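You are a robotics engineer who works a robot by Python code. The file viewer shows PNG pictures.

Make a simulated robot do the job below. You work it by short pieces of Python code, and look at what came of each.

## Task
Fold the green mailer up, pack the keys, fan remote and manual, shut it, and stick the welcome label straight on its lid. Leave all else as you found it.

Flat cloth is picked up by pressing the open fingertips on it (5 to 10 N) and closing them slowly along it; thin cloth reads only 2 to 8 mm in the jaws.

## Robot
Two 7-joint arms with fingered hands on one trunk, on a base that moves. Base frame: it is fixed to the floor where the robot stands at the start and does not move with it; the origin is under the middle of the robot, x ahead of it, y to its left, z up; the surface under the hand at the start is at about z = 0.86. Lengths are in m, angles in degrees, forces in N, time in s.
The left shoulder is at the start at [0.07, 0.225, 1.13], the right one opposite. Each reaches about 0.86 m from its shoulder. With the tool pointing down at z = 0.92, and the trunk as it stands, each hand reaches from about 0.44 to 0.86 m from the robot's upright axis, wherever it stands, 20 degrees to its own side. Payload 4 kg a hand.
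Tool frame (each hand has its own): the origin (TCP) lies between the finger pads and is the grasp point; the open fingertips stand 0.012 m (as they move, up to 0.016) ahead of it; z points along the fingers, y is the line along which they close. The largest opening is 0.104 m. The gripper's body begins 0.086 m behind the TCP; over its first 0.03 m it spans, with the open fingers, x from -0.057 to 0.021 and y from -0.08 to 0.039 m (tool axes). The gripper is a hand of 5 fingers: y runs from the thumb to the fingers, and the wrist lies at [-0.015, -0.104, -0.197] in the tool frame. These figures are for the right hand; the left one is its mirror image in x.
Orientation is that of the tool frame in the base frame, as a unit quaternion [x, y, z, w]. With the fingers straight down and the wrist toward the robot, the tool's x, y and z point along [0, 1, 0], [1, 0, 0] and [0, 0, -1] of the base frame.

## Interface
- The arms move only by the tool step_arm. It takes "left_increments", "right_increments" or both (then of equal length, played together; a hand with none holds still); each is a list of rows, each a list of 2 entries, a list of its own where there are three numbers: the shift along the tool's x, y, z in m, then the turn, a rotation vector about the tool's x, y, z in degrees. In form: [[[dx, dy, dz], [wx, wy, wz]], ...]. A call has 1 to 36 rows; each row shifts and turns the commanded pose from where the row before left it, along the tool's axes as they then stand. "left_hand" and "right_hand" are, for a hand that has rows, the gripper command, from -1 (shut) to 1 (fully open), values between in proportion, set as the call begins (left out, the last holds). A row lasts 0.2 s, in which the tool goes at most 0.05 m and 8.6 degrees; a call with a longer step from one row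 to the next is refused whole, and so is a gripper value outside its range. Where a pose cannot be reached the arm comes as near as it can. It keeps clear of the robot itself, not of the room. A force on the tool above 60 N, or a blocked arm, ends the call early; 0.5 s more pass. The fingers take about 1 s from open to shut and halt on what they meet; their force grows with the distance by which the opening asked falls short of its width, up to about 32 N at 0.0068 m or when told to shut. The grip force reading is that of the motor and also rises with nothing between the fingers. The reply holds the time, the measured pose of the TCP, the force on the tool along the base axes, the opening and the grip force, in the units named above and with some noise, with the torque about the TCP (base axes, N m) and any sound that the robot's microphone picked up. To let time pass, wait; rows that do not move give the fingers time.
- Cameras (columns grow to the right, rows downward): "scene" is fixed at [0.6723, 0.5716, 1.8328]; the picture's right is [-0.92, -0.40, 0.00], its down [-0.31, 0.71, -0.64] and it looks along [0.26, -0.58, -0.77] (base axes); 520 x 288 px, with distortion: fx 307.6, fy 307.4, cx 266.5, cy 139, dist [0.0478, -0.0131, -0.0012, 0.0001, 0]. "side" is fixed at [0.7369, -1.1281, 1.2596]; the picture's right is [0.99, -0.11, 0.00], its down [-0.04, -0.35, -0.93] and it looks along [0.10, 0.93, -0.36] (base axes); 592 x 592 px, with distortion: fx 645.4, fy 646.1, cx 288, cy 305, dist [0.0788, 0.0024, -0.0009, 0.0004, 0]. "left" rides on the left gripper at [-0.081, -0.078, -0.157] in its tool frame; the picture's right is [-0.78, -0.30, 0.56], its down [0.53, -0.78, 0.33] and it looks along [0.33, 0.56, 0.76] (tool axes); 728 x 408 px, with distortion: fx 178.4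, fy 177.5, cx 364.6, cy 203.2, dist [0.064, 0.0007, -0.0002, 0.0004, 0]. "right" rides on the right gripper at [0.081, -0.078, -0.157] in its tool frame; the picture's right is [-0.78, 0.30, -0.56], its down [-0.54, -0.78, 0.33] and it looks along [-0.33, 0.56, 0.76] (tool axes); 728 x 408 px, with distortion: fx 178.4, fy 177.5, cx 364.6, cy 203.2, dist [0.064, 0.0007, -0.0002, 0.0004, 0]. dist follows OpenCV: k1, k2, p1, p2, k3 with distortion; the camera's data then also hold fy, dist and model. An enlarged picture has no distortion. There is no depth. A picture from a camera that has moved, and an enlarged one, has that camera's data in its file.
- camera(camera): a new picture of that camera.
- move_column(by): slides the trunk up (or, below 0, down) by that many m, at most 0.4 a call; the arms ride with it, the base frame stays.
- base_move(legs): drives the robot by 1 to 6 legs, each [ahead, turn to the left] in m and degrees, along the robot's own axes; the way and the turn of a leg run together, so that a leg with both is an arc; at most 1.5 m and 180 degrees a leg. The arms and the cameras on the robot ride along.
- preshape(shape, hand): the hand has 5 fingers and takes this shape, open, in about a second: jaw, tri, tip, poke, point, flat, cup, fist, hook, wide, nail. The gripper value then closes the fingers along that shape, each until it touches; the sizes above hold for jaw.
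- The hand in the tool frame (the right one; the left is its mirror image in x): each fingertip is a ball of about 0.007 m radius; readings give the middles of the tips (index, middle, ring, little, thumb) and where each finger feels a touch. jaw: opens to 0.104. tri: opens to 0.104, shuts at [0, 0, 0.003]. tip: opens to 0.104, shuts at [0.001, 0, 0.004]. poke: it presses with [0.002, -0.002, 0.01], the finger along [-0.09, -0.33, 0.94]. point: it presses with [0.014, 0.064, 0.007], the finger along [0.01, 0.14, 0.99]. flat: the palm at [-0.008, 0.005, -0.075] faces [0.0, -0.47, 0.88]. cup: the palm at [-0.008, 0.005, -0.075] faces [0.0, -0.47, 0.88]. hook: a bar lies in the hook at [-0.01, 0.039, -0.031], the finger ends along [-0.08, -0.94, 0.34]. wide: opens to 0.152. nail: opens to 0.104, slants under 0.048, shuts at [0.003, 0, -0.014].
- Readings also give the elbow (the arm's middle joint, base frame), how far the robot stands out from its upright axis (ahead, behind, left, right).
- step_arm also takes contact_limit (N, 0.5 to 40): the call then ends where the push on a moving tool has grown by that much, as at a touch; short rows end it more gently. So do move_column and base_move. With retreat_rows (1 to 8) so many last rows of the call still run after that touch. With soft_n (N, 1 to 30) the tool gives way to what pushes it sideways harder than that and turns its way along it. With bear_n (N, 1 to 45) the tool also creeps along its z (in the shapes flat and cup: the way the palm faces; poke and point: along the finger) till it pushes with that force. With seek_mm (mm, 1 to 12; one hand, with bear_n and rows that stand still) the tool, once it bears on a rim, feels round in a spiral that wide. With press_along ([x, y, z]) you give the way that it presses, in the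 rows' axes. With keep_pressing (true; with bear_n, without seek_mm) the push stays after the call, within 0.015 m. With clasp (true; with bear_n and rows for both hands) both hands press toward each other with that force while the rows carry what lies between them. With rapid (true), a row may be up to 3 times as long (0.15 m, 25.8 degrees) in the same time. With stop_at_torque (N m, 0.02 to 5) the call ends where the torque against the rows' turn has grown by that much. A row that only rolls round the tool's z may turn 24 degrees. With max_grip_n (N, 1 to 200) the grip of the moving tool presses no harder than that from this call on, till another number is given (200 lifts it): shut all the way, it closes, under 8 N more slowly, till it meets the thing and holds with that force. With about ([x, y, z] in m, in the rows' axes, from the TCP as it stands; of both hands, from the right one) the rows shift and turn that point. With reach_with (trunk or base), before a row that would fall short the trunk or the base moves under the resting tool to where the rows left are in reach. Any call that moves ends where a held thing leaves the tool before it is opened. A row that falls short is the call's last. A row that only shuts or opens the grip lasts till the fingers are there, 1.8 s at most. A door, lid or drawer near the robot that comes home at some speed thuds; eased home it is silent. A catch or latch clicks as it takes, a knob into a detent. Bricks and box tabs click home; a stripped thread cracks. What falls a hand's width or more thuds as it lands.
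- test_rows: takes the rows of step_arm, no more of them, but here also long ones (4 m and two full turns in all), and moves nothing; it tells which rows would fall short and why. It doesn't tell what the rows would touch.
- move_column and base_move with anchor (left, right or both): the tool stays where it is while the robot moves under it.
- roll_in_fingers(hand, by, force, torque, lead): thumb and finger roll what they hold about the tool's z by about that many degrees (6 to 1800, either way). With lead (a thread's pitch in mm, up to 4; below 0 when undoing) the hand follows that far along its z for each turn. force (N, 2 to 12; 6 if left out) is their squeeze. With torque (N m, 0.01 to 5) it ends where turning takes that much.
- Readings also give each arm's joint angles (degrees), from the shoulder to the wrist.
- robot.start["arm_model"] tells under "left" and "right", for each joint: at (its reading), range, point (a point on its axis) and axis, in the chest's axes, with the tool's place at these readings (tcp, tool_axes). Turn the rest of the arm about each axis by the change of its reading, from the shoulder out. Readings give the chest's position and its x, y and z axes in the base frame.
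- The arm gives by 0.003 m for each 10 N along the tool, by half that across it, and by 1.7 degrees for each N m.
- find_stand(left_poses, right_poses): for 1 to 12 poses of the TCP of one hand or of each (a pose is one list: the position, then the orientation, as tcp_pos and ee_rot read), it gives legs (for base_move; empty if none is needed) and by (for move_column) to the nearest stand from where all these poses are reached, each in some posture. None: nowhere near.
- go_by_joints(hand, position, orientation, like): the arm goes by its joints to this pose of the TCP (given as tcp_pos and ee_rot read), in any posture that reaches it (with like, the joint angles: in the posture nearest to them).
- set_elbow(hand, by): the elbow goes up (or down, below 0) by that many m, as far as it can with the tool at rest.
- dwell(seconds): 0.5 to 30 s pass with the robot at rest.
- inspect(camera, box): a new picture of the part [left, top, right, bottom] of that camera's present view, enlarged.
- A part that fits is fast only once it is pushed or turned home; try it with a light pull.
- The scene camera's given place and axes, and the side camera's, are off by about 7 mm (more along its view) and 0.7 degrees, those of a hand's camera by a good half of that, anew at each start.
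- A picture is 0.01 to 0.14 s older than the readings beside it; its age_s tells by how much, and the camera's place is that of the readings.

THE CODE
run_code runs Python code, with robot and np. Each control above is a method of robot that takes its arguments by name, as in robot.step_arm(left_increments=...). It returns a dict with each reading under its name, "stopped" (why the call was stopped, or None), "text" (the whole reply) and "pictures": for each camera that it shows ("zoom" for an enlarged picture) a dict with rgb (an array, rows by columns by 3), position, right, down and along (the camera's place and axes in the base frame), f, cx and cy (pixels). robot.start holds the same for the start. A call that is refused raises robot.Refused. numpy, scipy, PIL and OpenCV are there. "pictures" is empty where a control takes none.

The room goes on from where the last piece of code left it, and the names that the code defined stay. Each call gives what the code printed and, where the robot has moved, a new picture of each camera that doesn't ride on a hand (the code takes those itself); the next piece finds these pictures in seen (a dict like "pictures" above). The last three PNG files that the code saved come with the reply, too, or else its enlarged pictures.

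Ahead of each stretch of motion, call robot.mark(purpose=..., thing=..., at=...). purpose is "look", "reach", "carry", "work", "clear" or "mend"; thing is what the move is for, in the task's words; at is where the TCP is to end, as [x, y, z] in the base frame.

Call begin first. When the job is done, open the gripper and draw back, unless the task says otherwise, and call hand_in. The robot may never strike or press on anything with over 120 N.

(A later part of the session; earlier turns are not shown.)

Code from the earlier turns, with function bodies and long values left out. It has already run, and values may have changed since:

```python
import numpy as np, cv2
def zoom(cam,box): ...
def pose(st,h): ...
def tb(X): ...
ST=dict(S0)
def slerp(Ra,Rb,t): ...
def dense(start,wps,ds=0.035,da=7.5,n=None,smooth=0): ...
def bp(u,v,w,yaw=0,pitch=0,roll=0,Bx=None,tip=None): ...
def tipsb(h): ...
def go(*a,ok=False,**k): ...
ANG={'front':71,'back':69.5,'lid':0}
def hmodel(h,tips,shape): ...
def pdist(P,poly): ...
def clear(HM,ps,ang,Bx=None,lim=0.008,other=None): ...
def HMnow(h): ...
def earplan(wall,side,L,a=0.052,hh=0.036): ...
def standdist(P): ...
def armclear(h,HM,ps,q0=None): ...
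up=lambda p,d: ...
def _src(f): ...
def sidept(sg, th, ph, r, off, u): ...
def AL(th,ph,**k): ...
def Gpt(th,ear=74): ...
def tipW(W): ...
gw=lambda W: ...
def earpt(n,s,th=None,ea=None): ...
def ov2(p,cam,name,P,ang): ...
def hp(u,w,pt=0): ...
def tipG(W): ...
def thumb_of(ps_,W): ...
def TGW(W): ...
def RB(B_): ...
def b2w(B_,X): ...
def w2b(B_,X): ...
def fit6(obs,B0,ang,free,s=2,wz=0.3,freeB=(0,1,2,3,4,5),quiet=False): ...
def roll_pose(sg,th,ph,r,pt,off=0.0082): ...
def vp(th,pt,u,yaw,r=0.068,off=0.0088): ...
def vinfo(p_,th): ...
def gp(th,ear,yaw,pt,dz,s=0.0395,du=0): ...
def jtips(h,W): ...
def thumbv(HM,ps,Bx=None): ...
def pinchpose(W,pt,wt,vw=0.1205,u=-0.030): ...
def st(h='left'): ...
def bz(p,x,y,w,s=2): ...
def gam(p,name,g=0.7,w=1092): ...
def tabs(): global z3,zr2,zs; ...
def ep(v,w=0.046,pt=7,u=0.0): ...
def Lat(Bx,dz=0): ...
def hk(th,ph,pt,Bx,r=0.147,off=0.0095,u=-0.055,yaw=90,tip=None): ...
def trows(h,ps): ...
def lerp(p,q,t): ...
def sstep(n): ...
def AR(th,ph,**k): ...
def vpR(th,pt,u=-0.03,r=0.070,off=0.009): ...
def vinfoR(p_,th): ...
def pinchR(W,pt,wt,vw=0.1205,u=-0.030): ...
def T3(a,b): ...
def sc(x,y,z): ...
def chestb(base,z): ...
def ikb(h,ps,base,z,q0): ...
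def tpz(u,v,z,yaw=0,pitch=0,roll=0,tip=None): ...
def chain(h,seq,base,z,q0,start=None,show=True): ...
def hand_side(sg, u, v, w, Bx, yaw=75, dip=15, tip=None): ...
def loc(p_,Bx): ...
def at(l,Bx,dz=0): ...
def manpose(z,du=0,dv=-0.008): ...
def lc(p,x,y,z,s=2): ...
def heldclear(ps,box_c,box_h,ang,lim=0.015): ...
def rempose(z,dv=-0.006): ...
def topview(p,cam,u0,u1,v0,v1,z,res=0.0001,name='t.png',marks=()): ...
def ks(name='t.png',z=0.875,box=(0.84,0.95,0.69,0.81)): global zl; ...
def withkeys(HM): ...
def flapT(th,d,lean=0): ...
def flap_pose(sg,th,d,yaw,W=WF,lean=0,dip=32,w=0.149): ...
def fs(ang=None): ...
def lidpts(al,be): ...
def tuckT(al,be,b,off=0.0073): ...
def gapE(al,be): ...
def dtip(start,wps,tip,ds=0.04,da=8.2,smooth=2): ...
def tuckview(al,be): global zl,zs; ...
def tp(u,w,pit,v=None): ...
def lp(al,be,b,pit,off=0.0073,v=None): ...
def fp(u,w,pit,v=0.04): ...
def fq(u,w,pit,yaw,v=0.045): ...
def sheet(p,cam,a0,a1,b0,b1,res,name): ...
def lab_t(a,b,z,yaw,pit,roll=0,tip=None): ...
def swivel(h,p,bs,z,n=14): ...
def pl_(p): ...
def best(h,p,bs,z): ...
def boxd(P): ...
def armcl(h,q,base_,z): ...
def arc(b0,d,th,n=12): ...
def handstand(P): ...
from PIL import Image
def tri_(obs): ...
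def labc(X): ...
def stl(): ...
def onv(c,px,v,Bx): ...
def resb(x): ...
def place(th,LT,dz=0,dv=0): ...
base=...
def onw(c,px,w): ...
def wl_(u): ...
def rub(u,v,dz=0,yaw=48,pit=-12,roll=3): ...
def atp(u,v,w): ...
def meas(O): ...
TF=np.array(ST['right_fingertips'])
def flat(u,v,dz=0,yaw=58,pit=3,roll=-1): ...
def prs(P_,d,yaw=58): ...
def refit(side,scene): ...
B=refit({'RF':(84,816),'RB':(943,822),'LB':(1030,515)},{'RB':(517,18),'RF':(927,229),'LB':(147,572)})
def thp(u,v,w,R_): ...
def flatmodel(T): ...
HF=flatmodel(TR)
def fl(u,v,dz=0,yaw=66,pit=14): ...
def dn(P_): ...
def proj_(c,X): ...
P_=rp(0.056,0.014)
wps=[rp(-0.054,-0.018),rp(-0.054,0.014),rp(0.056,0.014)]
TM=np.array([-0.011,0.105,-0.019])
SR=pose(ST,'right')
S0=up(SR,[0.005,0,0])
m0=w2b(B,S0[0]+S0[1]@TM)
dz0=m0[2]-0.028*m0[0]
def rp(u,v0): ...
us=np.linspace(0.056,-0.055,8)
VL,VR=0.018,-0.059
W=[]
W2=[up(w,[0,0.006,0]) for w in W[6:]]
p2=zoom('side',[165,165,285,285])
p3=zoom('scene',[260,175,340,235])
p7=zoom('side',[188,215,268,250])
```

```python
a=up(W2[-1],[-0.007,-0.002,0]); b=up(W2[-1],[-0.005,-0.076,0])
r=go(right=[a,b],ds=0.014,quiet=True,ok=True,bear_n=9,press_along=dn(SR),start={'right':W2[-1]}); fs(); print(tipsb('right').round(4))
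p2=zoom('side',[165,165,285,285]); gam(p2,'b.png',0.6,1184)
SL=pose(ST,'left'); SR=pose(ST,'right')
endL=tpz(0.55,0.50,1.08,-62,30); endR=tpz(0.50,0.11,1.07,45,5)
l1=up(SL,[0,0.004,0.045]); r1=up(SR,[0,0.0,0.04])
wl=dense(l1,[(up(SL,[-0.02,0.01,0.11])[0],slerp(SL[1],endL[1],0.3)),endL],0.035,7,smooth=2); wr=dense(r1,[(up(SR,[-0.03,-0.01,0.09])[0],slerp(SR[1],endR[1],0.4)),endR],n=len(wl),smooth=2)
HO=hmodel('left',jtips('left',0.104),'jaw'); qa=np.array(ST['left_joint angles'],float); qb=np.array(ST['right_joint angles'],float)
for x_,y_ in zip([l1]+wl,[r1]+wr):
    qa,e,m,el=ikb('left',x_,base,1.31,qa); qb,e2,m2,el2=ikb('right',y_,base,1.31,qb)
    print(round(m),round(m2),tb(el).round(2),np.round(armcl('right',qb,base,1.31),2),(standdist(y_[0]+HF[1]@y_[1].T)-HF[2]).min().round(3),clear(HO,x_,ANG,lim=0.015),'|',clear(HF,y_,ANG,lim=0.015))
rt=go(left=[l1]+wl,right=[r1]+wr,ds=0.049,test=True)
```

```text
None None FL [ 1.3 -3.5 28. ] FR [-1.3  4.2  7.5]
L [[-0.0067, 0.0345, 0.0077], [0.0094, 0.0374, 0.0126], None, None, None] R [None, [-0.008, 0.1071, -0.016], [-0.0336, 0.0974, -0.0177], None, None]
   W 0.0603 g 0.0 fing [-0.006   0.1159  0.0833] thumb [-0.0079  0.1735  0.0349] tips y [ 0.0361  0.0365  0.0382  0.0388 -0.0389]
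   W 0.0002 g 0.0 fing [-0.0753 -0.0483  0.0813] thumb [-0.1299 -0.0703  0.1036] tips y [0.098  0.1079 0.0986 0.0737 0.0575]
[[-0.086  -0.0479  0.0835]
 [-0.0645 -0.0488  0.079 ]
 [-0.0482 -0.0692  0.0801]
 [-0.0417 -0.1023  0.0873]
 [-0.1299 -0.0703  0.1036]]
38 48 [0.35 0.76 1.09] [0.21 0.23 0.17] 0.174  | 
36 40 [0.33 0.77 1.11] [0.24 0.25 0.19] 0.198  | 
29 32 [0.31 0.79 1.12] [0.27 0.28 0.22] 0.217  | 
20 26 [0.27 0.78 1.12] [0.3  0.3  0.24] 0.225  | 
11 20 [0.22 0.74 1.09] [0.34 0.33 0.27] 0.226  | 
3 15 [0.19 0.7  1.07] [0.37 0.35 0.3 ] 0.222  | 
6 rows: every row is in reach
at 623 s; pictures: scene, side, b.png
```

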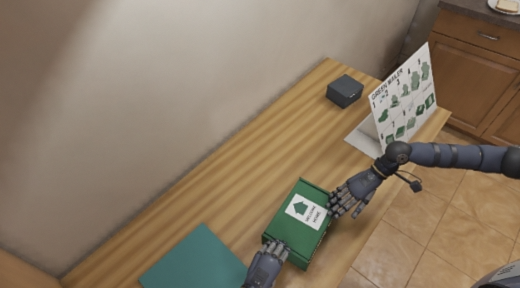

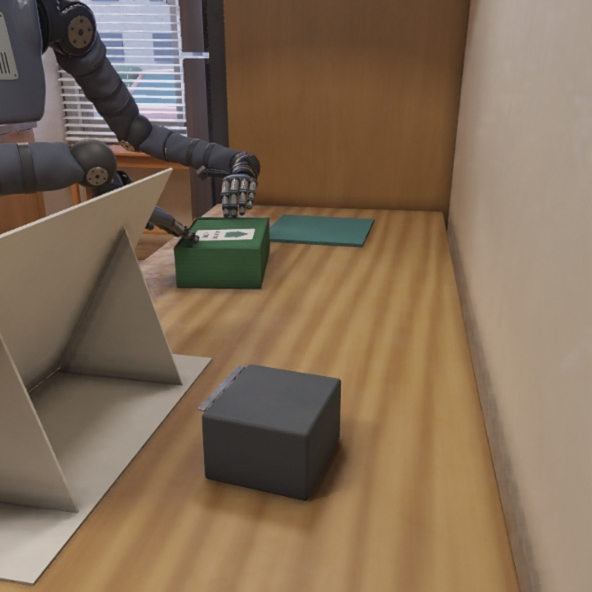

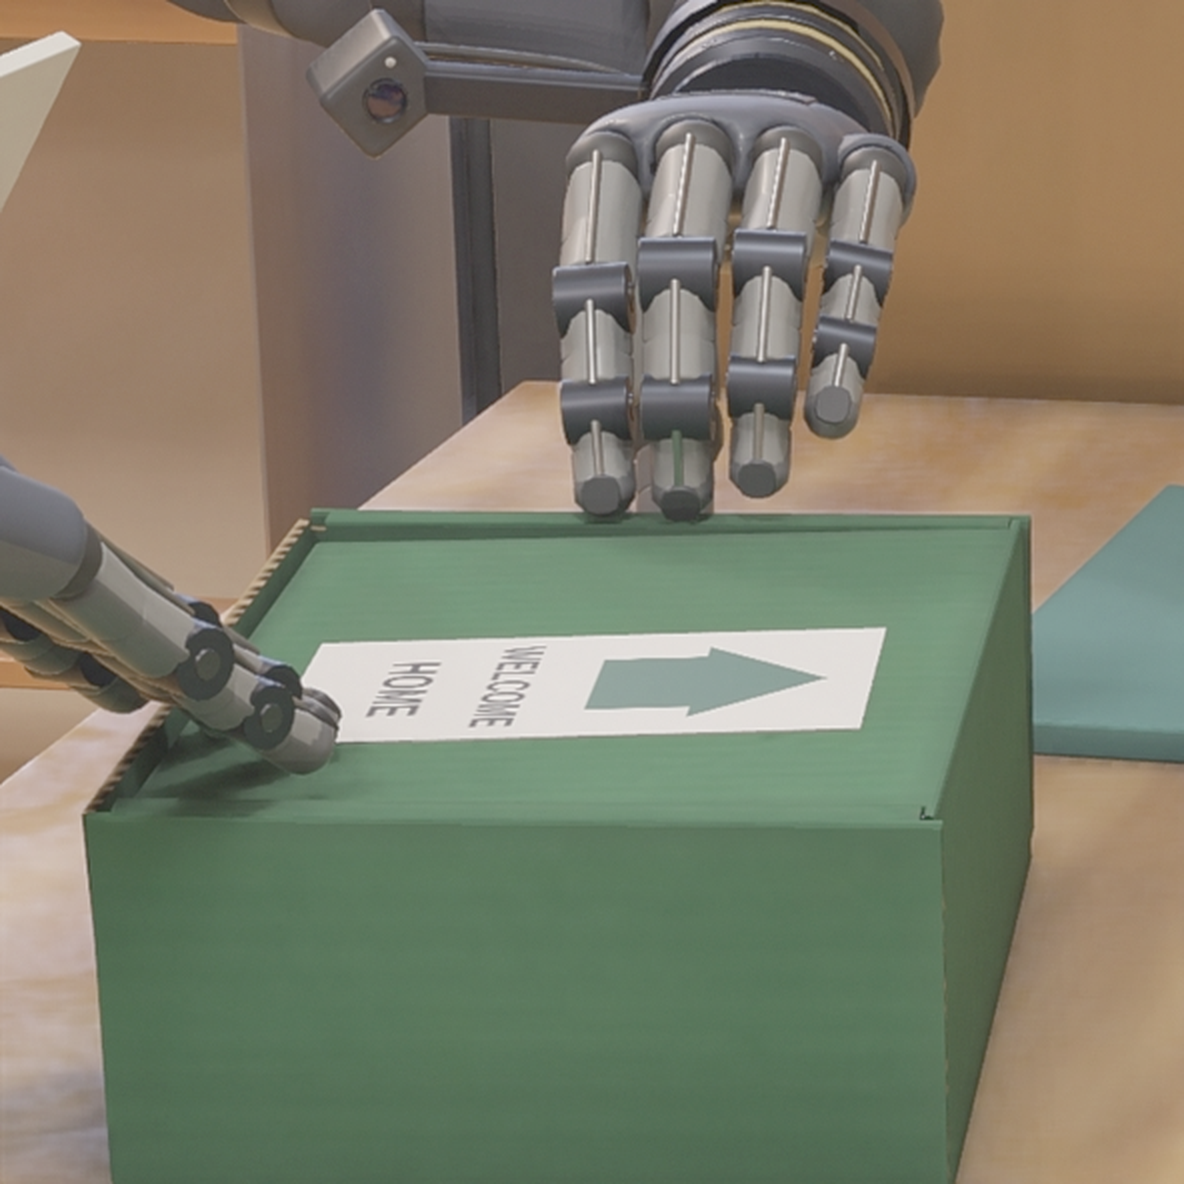

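```python
endL=tpz(0.60,0.50,1.10,-70,30); endR=tpz(0.51,0.10,1.06,48,5)
l1=up(SL,[0,0.002,0.05]); r1=up(SR,[0,0.0,0.04])
wl=dense(l1,[(up(SL,[-0.015,0.01,0.12])[0],slerp(SL[1],endL[1],0.3)),endL],0.035,7,smooth=2); wr=dense(r1,[(up(SR,[-0.03,-0.01,0.09])[0],slerp(SR[1],endR[1],0.4)),endR],n=len(wl),smooth=2)
robot.mark(purpose='clear',thing='green mailer',at=endR[0].round(3).tolist())
r=go(left=[l1],right=[r1],ds=0.017,quiet=True,ok=True)
r=go(left=wl,right=wr,ds=0.049,quiet=True,ok=True,left_hand=1,right_hand=1,start={'left':l1,'right':r1}); fs()
p2=zoom('side',[165,180,285,300]); gam(p2,'b.png',0.6,1184)
p3=zoom('scene',[245,165,355,275]); gam(p3,'c.png',0.6,1040)
p7=zoom('side',[188,215,268,250]); gam(p7,'a.png',0.6,1400)
```

```text
None None FL [-1.  -0.8  0.4] FR [-0.1 -0.6  0.5]
L None R None
   W 0.1032 g 0.0 fing [-0.0447  0.1241  0.2496] thumb [-0.0704  0.2261  0.1955] tips y [ 0.0575  0.0591  0.0605  0.057  -0.06  ]
   W 0.0002 g 0.0 fing [-0.1264 -0.1393  0.2264] thumb [-0.1864 -0.139   0.2487] tips y [0.098  0.1061 0.0986 0.0737 0.0575]
at 627 s; pictures: scene, side, b.png, c.png, a.png
```

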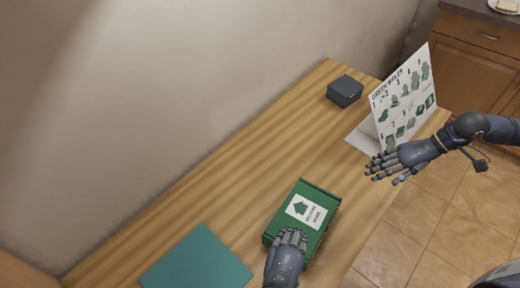

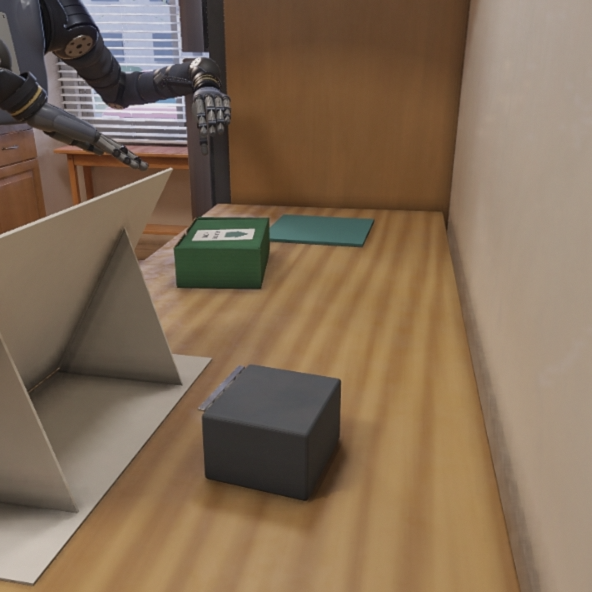

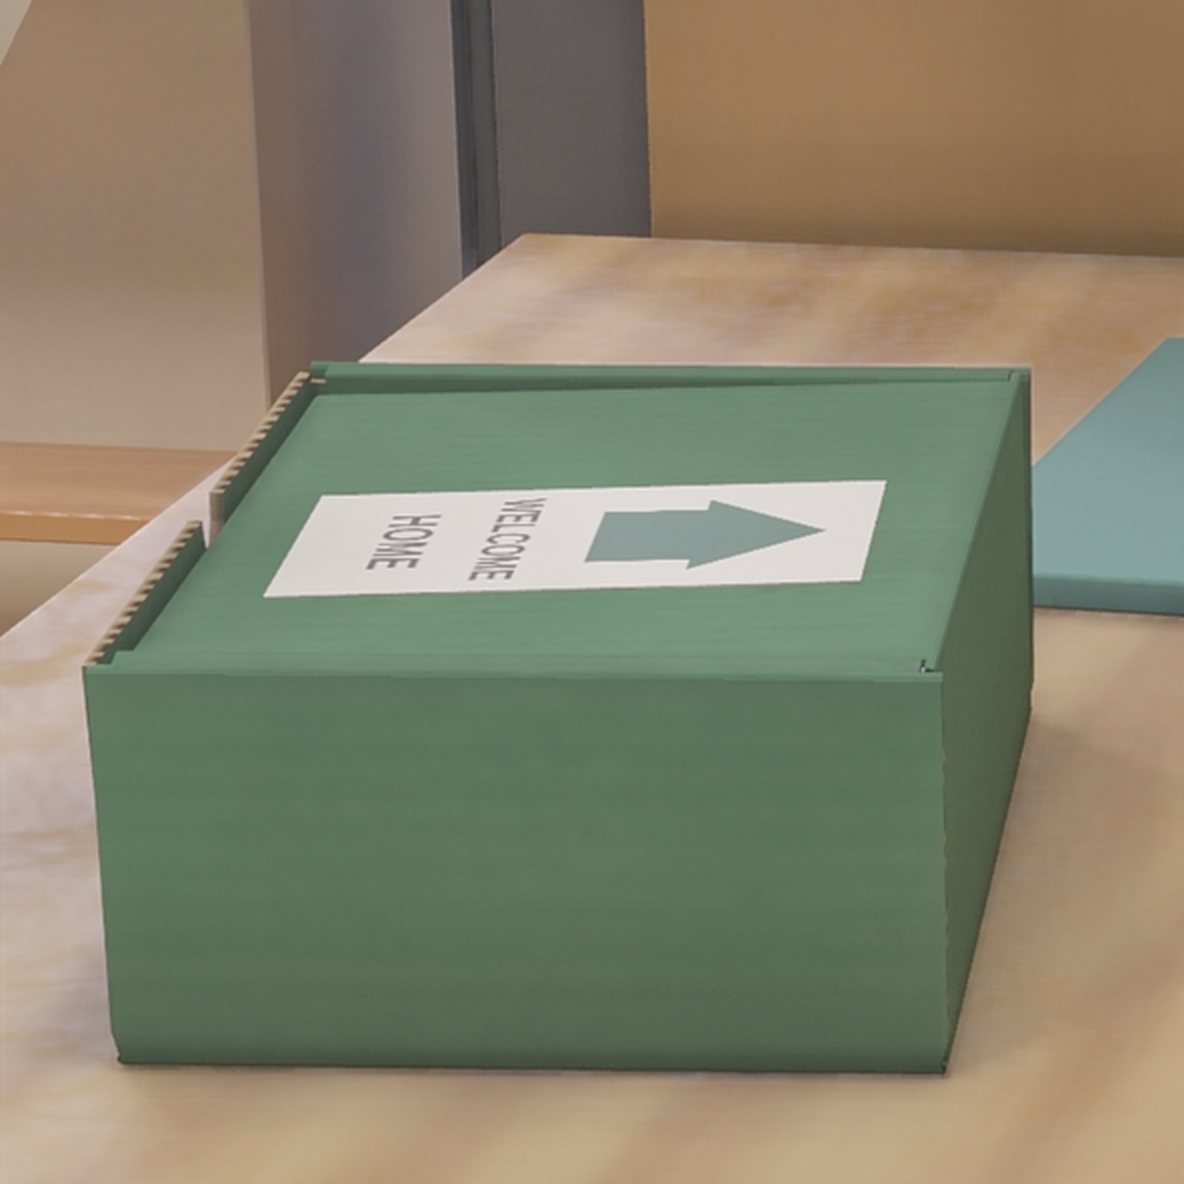

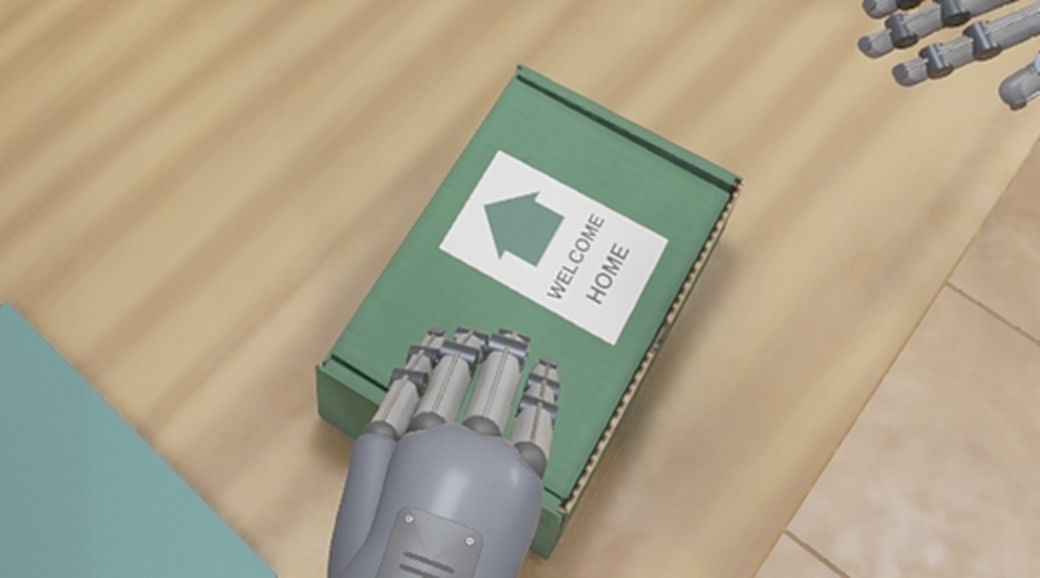

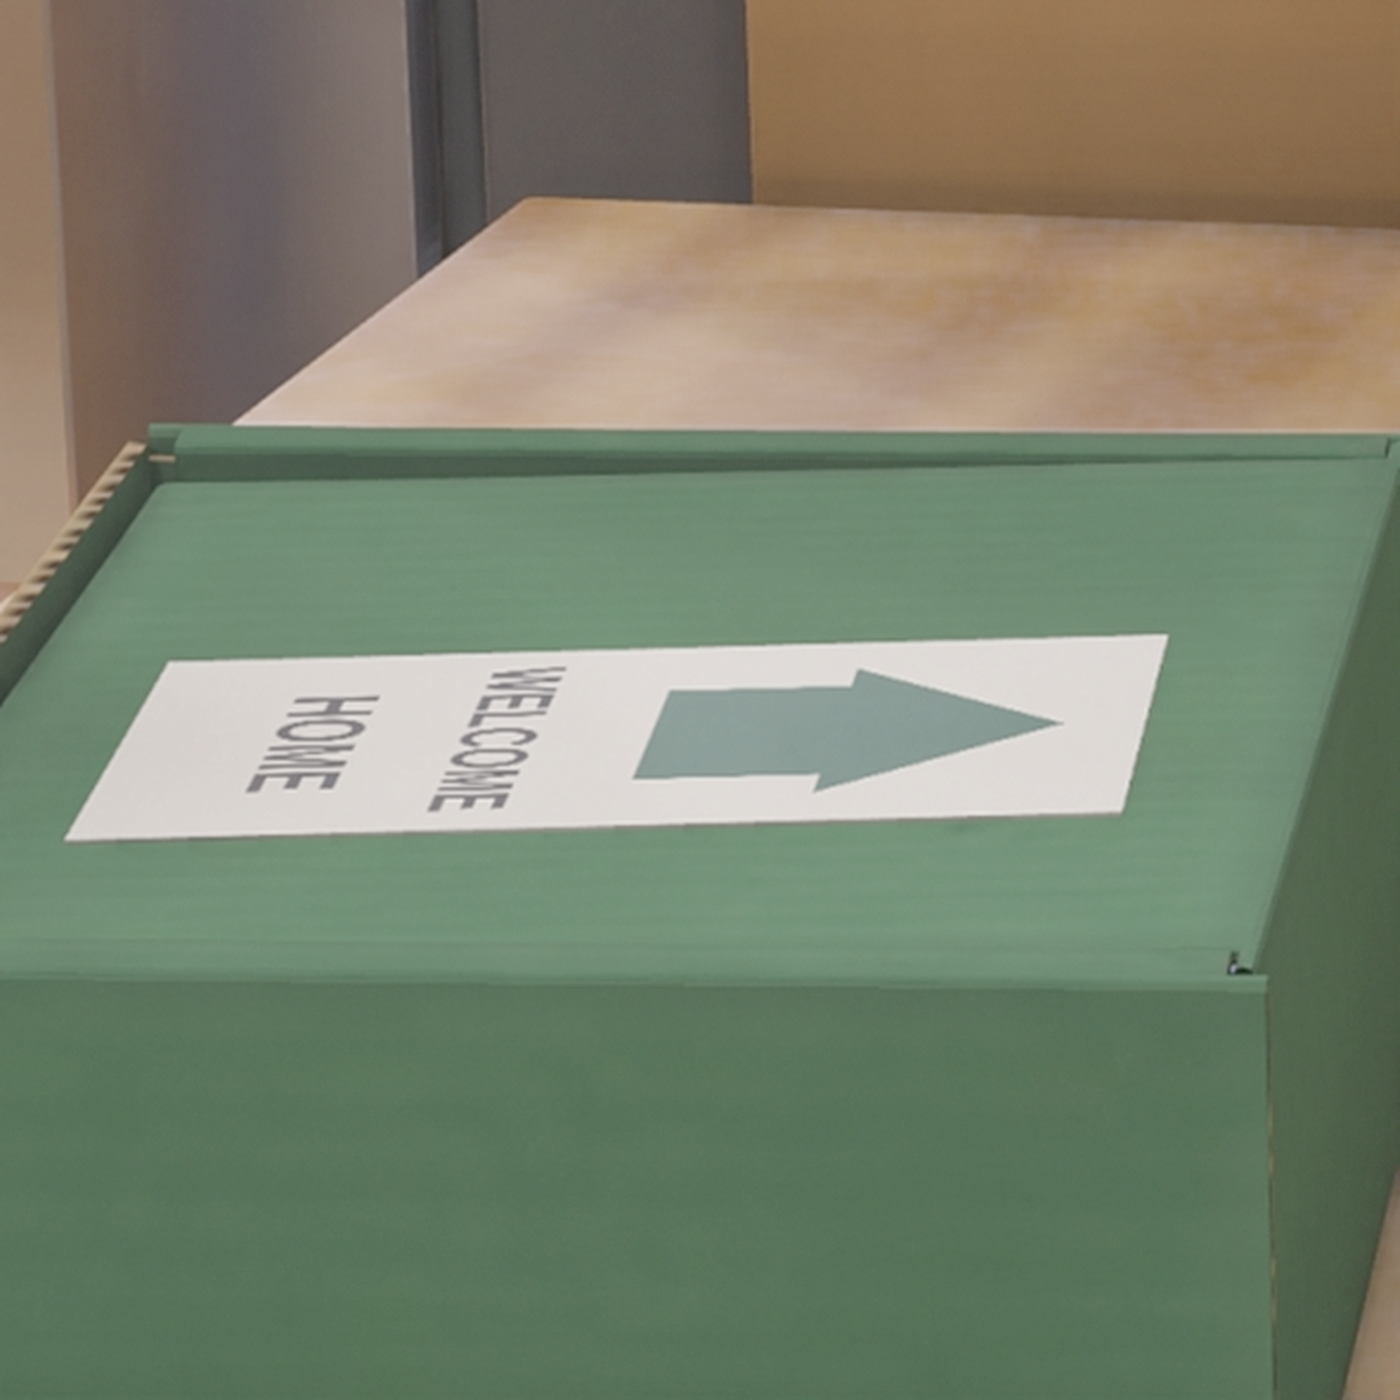

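```python
B=refit({'RF':(83,667),'RB':(942,674),'LB':(1029,368),'LF':(311,362)},{'RB':(518,65),'RF':(743,181),'LB':(316,366)})
M=meas({'NR':((263,597),(668,241)),'FR':((861,580),(499,150)),'FL':((886,481),(439,248)),'NL':((322,495),(614,345))})
print('centre',np.mean(list(M.values()),0).round(4))
s0=robot.start['pictures']; a=robot.camera(camera='scene')['pictures']['scene']['rgb']; b=robot.camera(camera='side')['pictures']['side']['rgb']
Image.fromarray(np.vstack([s0['scene']['rgb'],a])).resize((1040,1152),Image.BICUBIC).save('a.png')
Image.fromarray(np.hstack([s0['side']['rgb'],b])).save('b.png')
```

```text
shift [-0.0003  0.001   0.    ] turn -0.07 [1.1 0.5 0.4 0.5 0.3 0.4 0.7]
NR [-0.0565 -0.0599  0.0729] [0.0002, 0.0002]
FR [ 0.0581 -0.0575  0.0768] [0.0002, 0.0002]
FL [0.0562 0.0194 0.0765] [0.0002, 0.0002]
NL [-0.0583  0.0162  0.0733] [0.0001, 0.0001]
NR FR angle 1.19 0.1148
NL FL angle 1.6 0.1146
FR FL angle 1.48 0.077
NR NL angle 1.33 0.0761
centre [-0.0001 -0.0204  0.0749]
at 627 s; pictures: a.png, b.png
```

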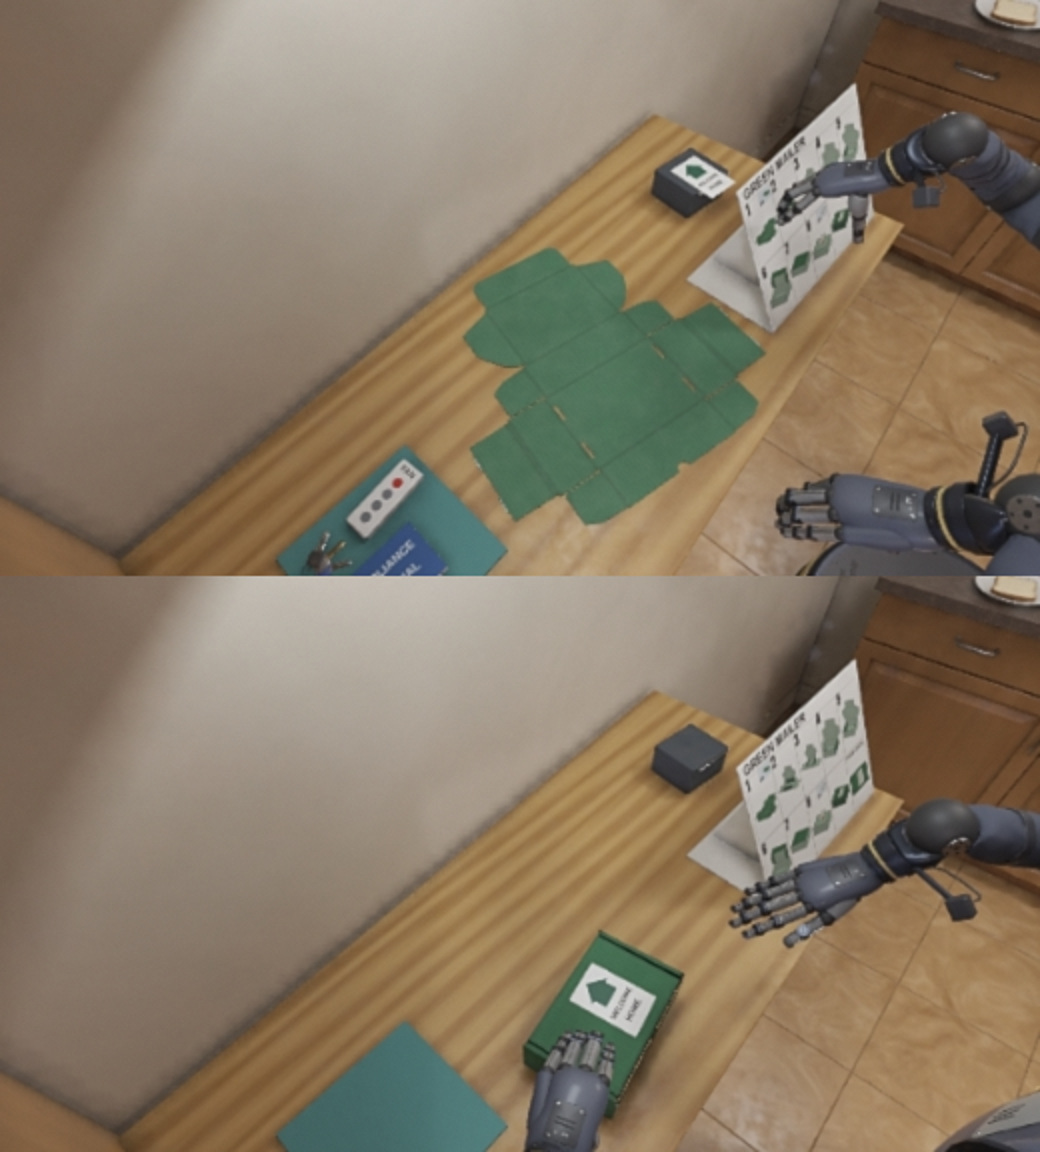

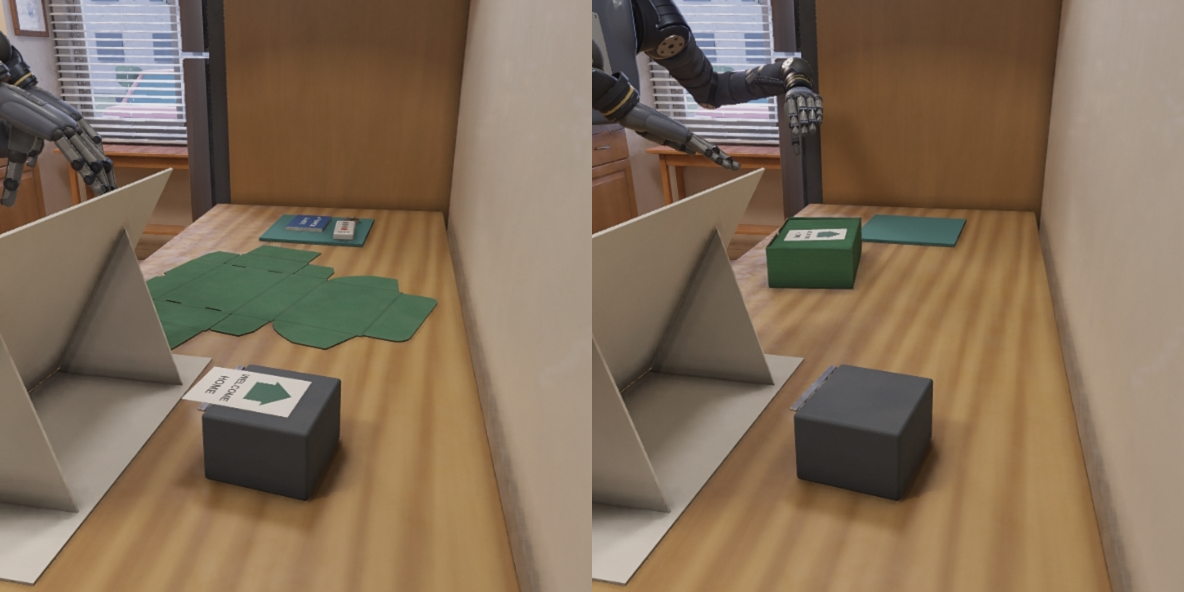

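Request:
hand_in()

```text
Handed in.
```

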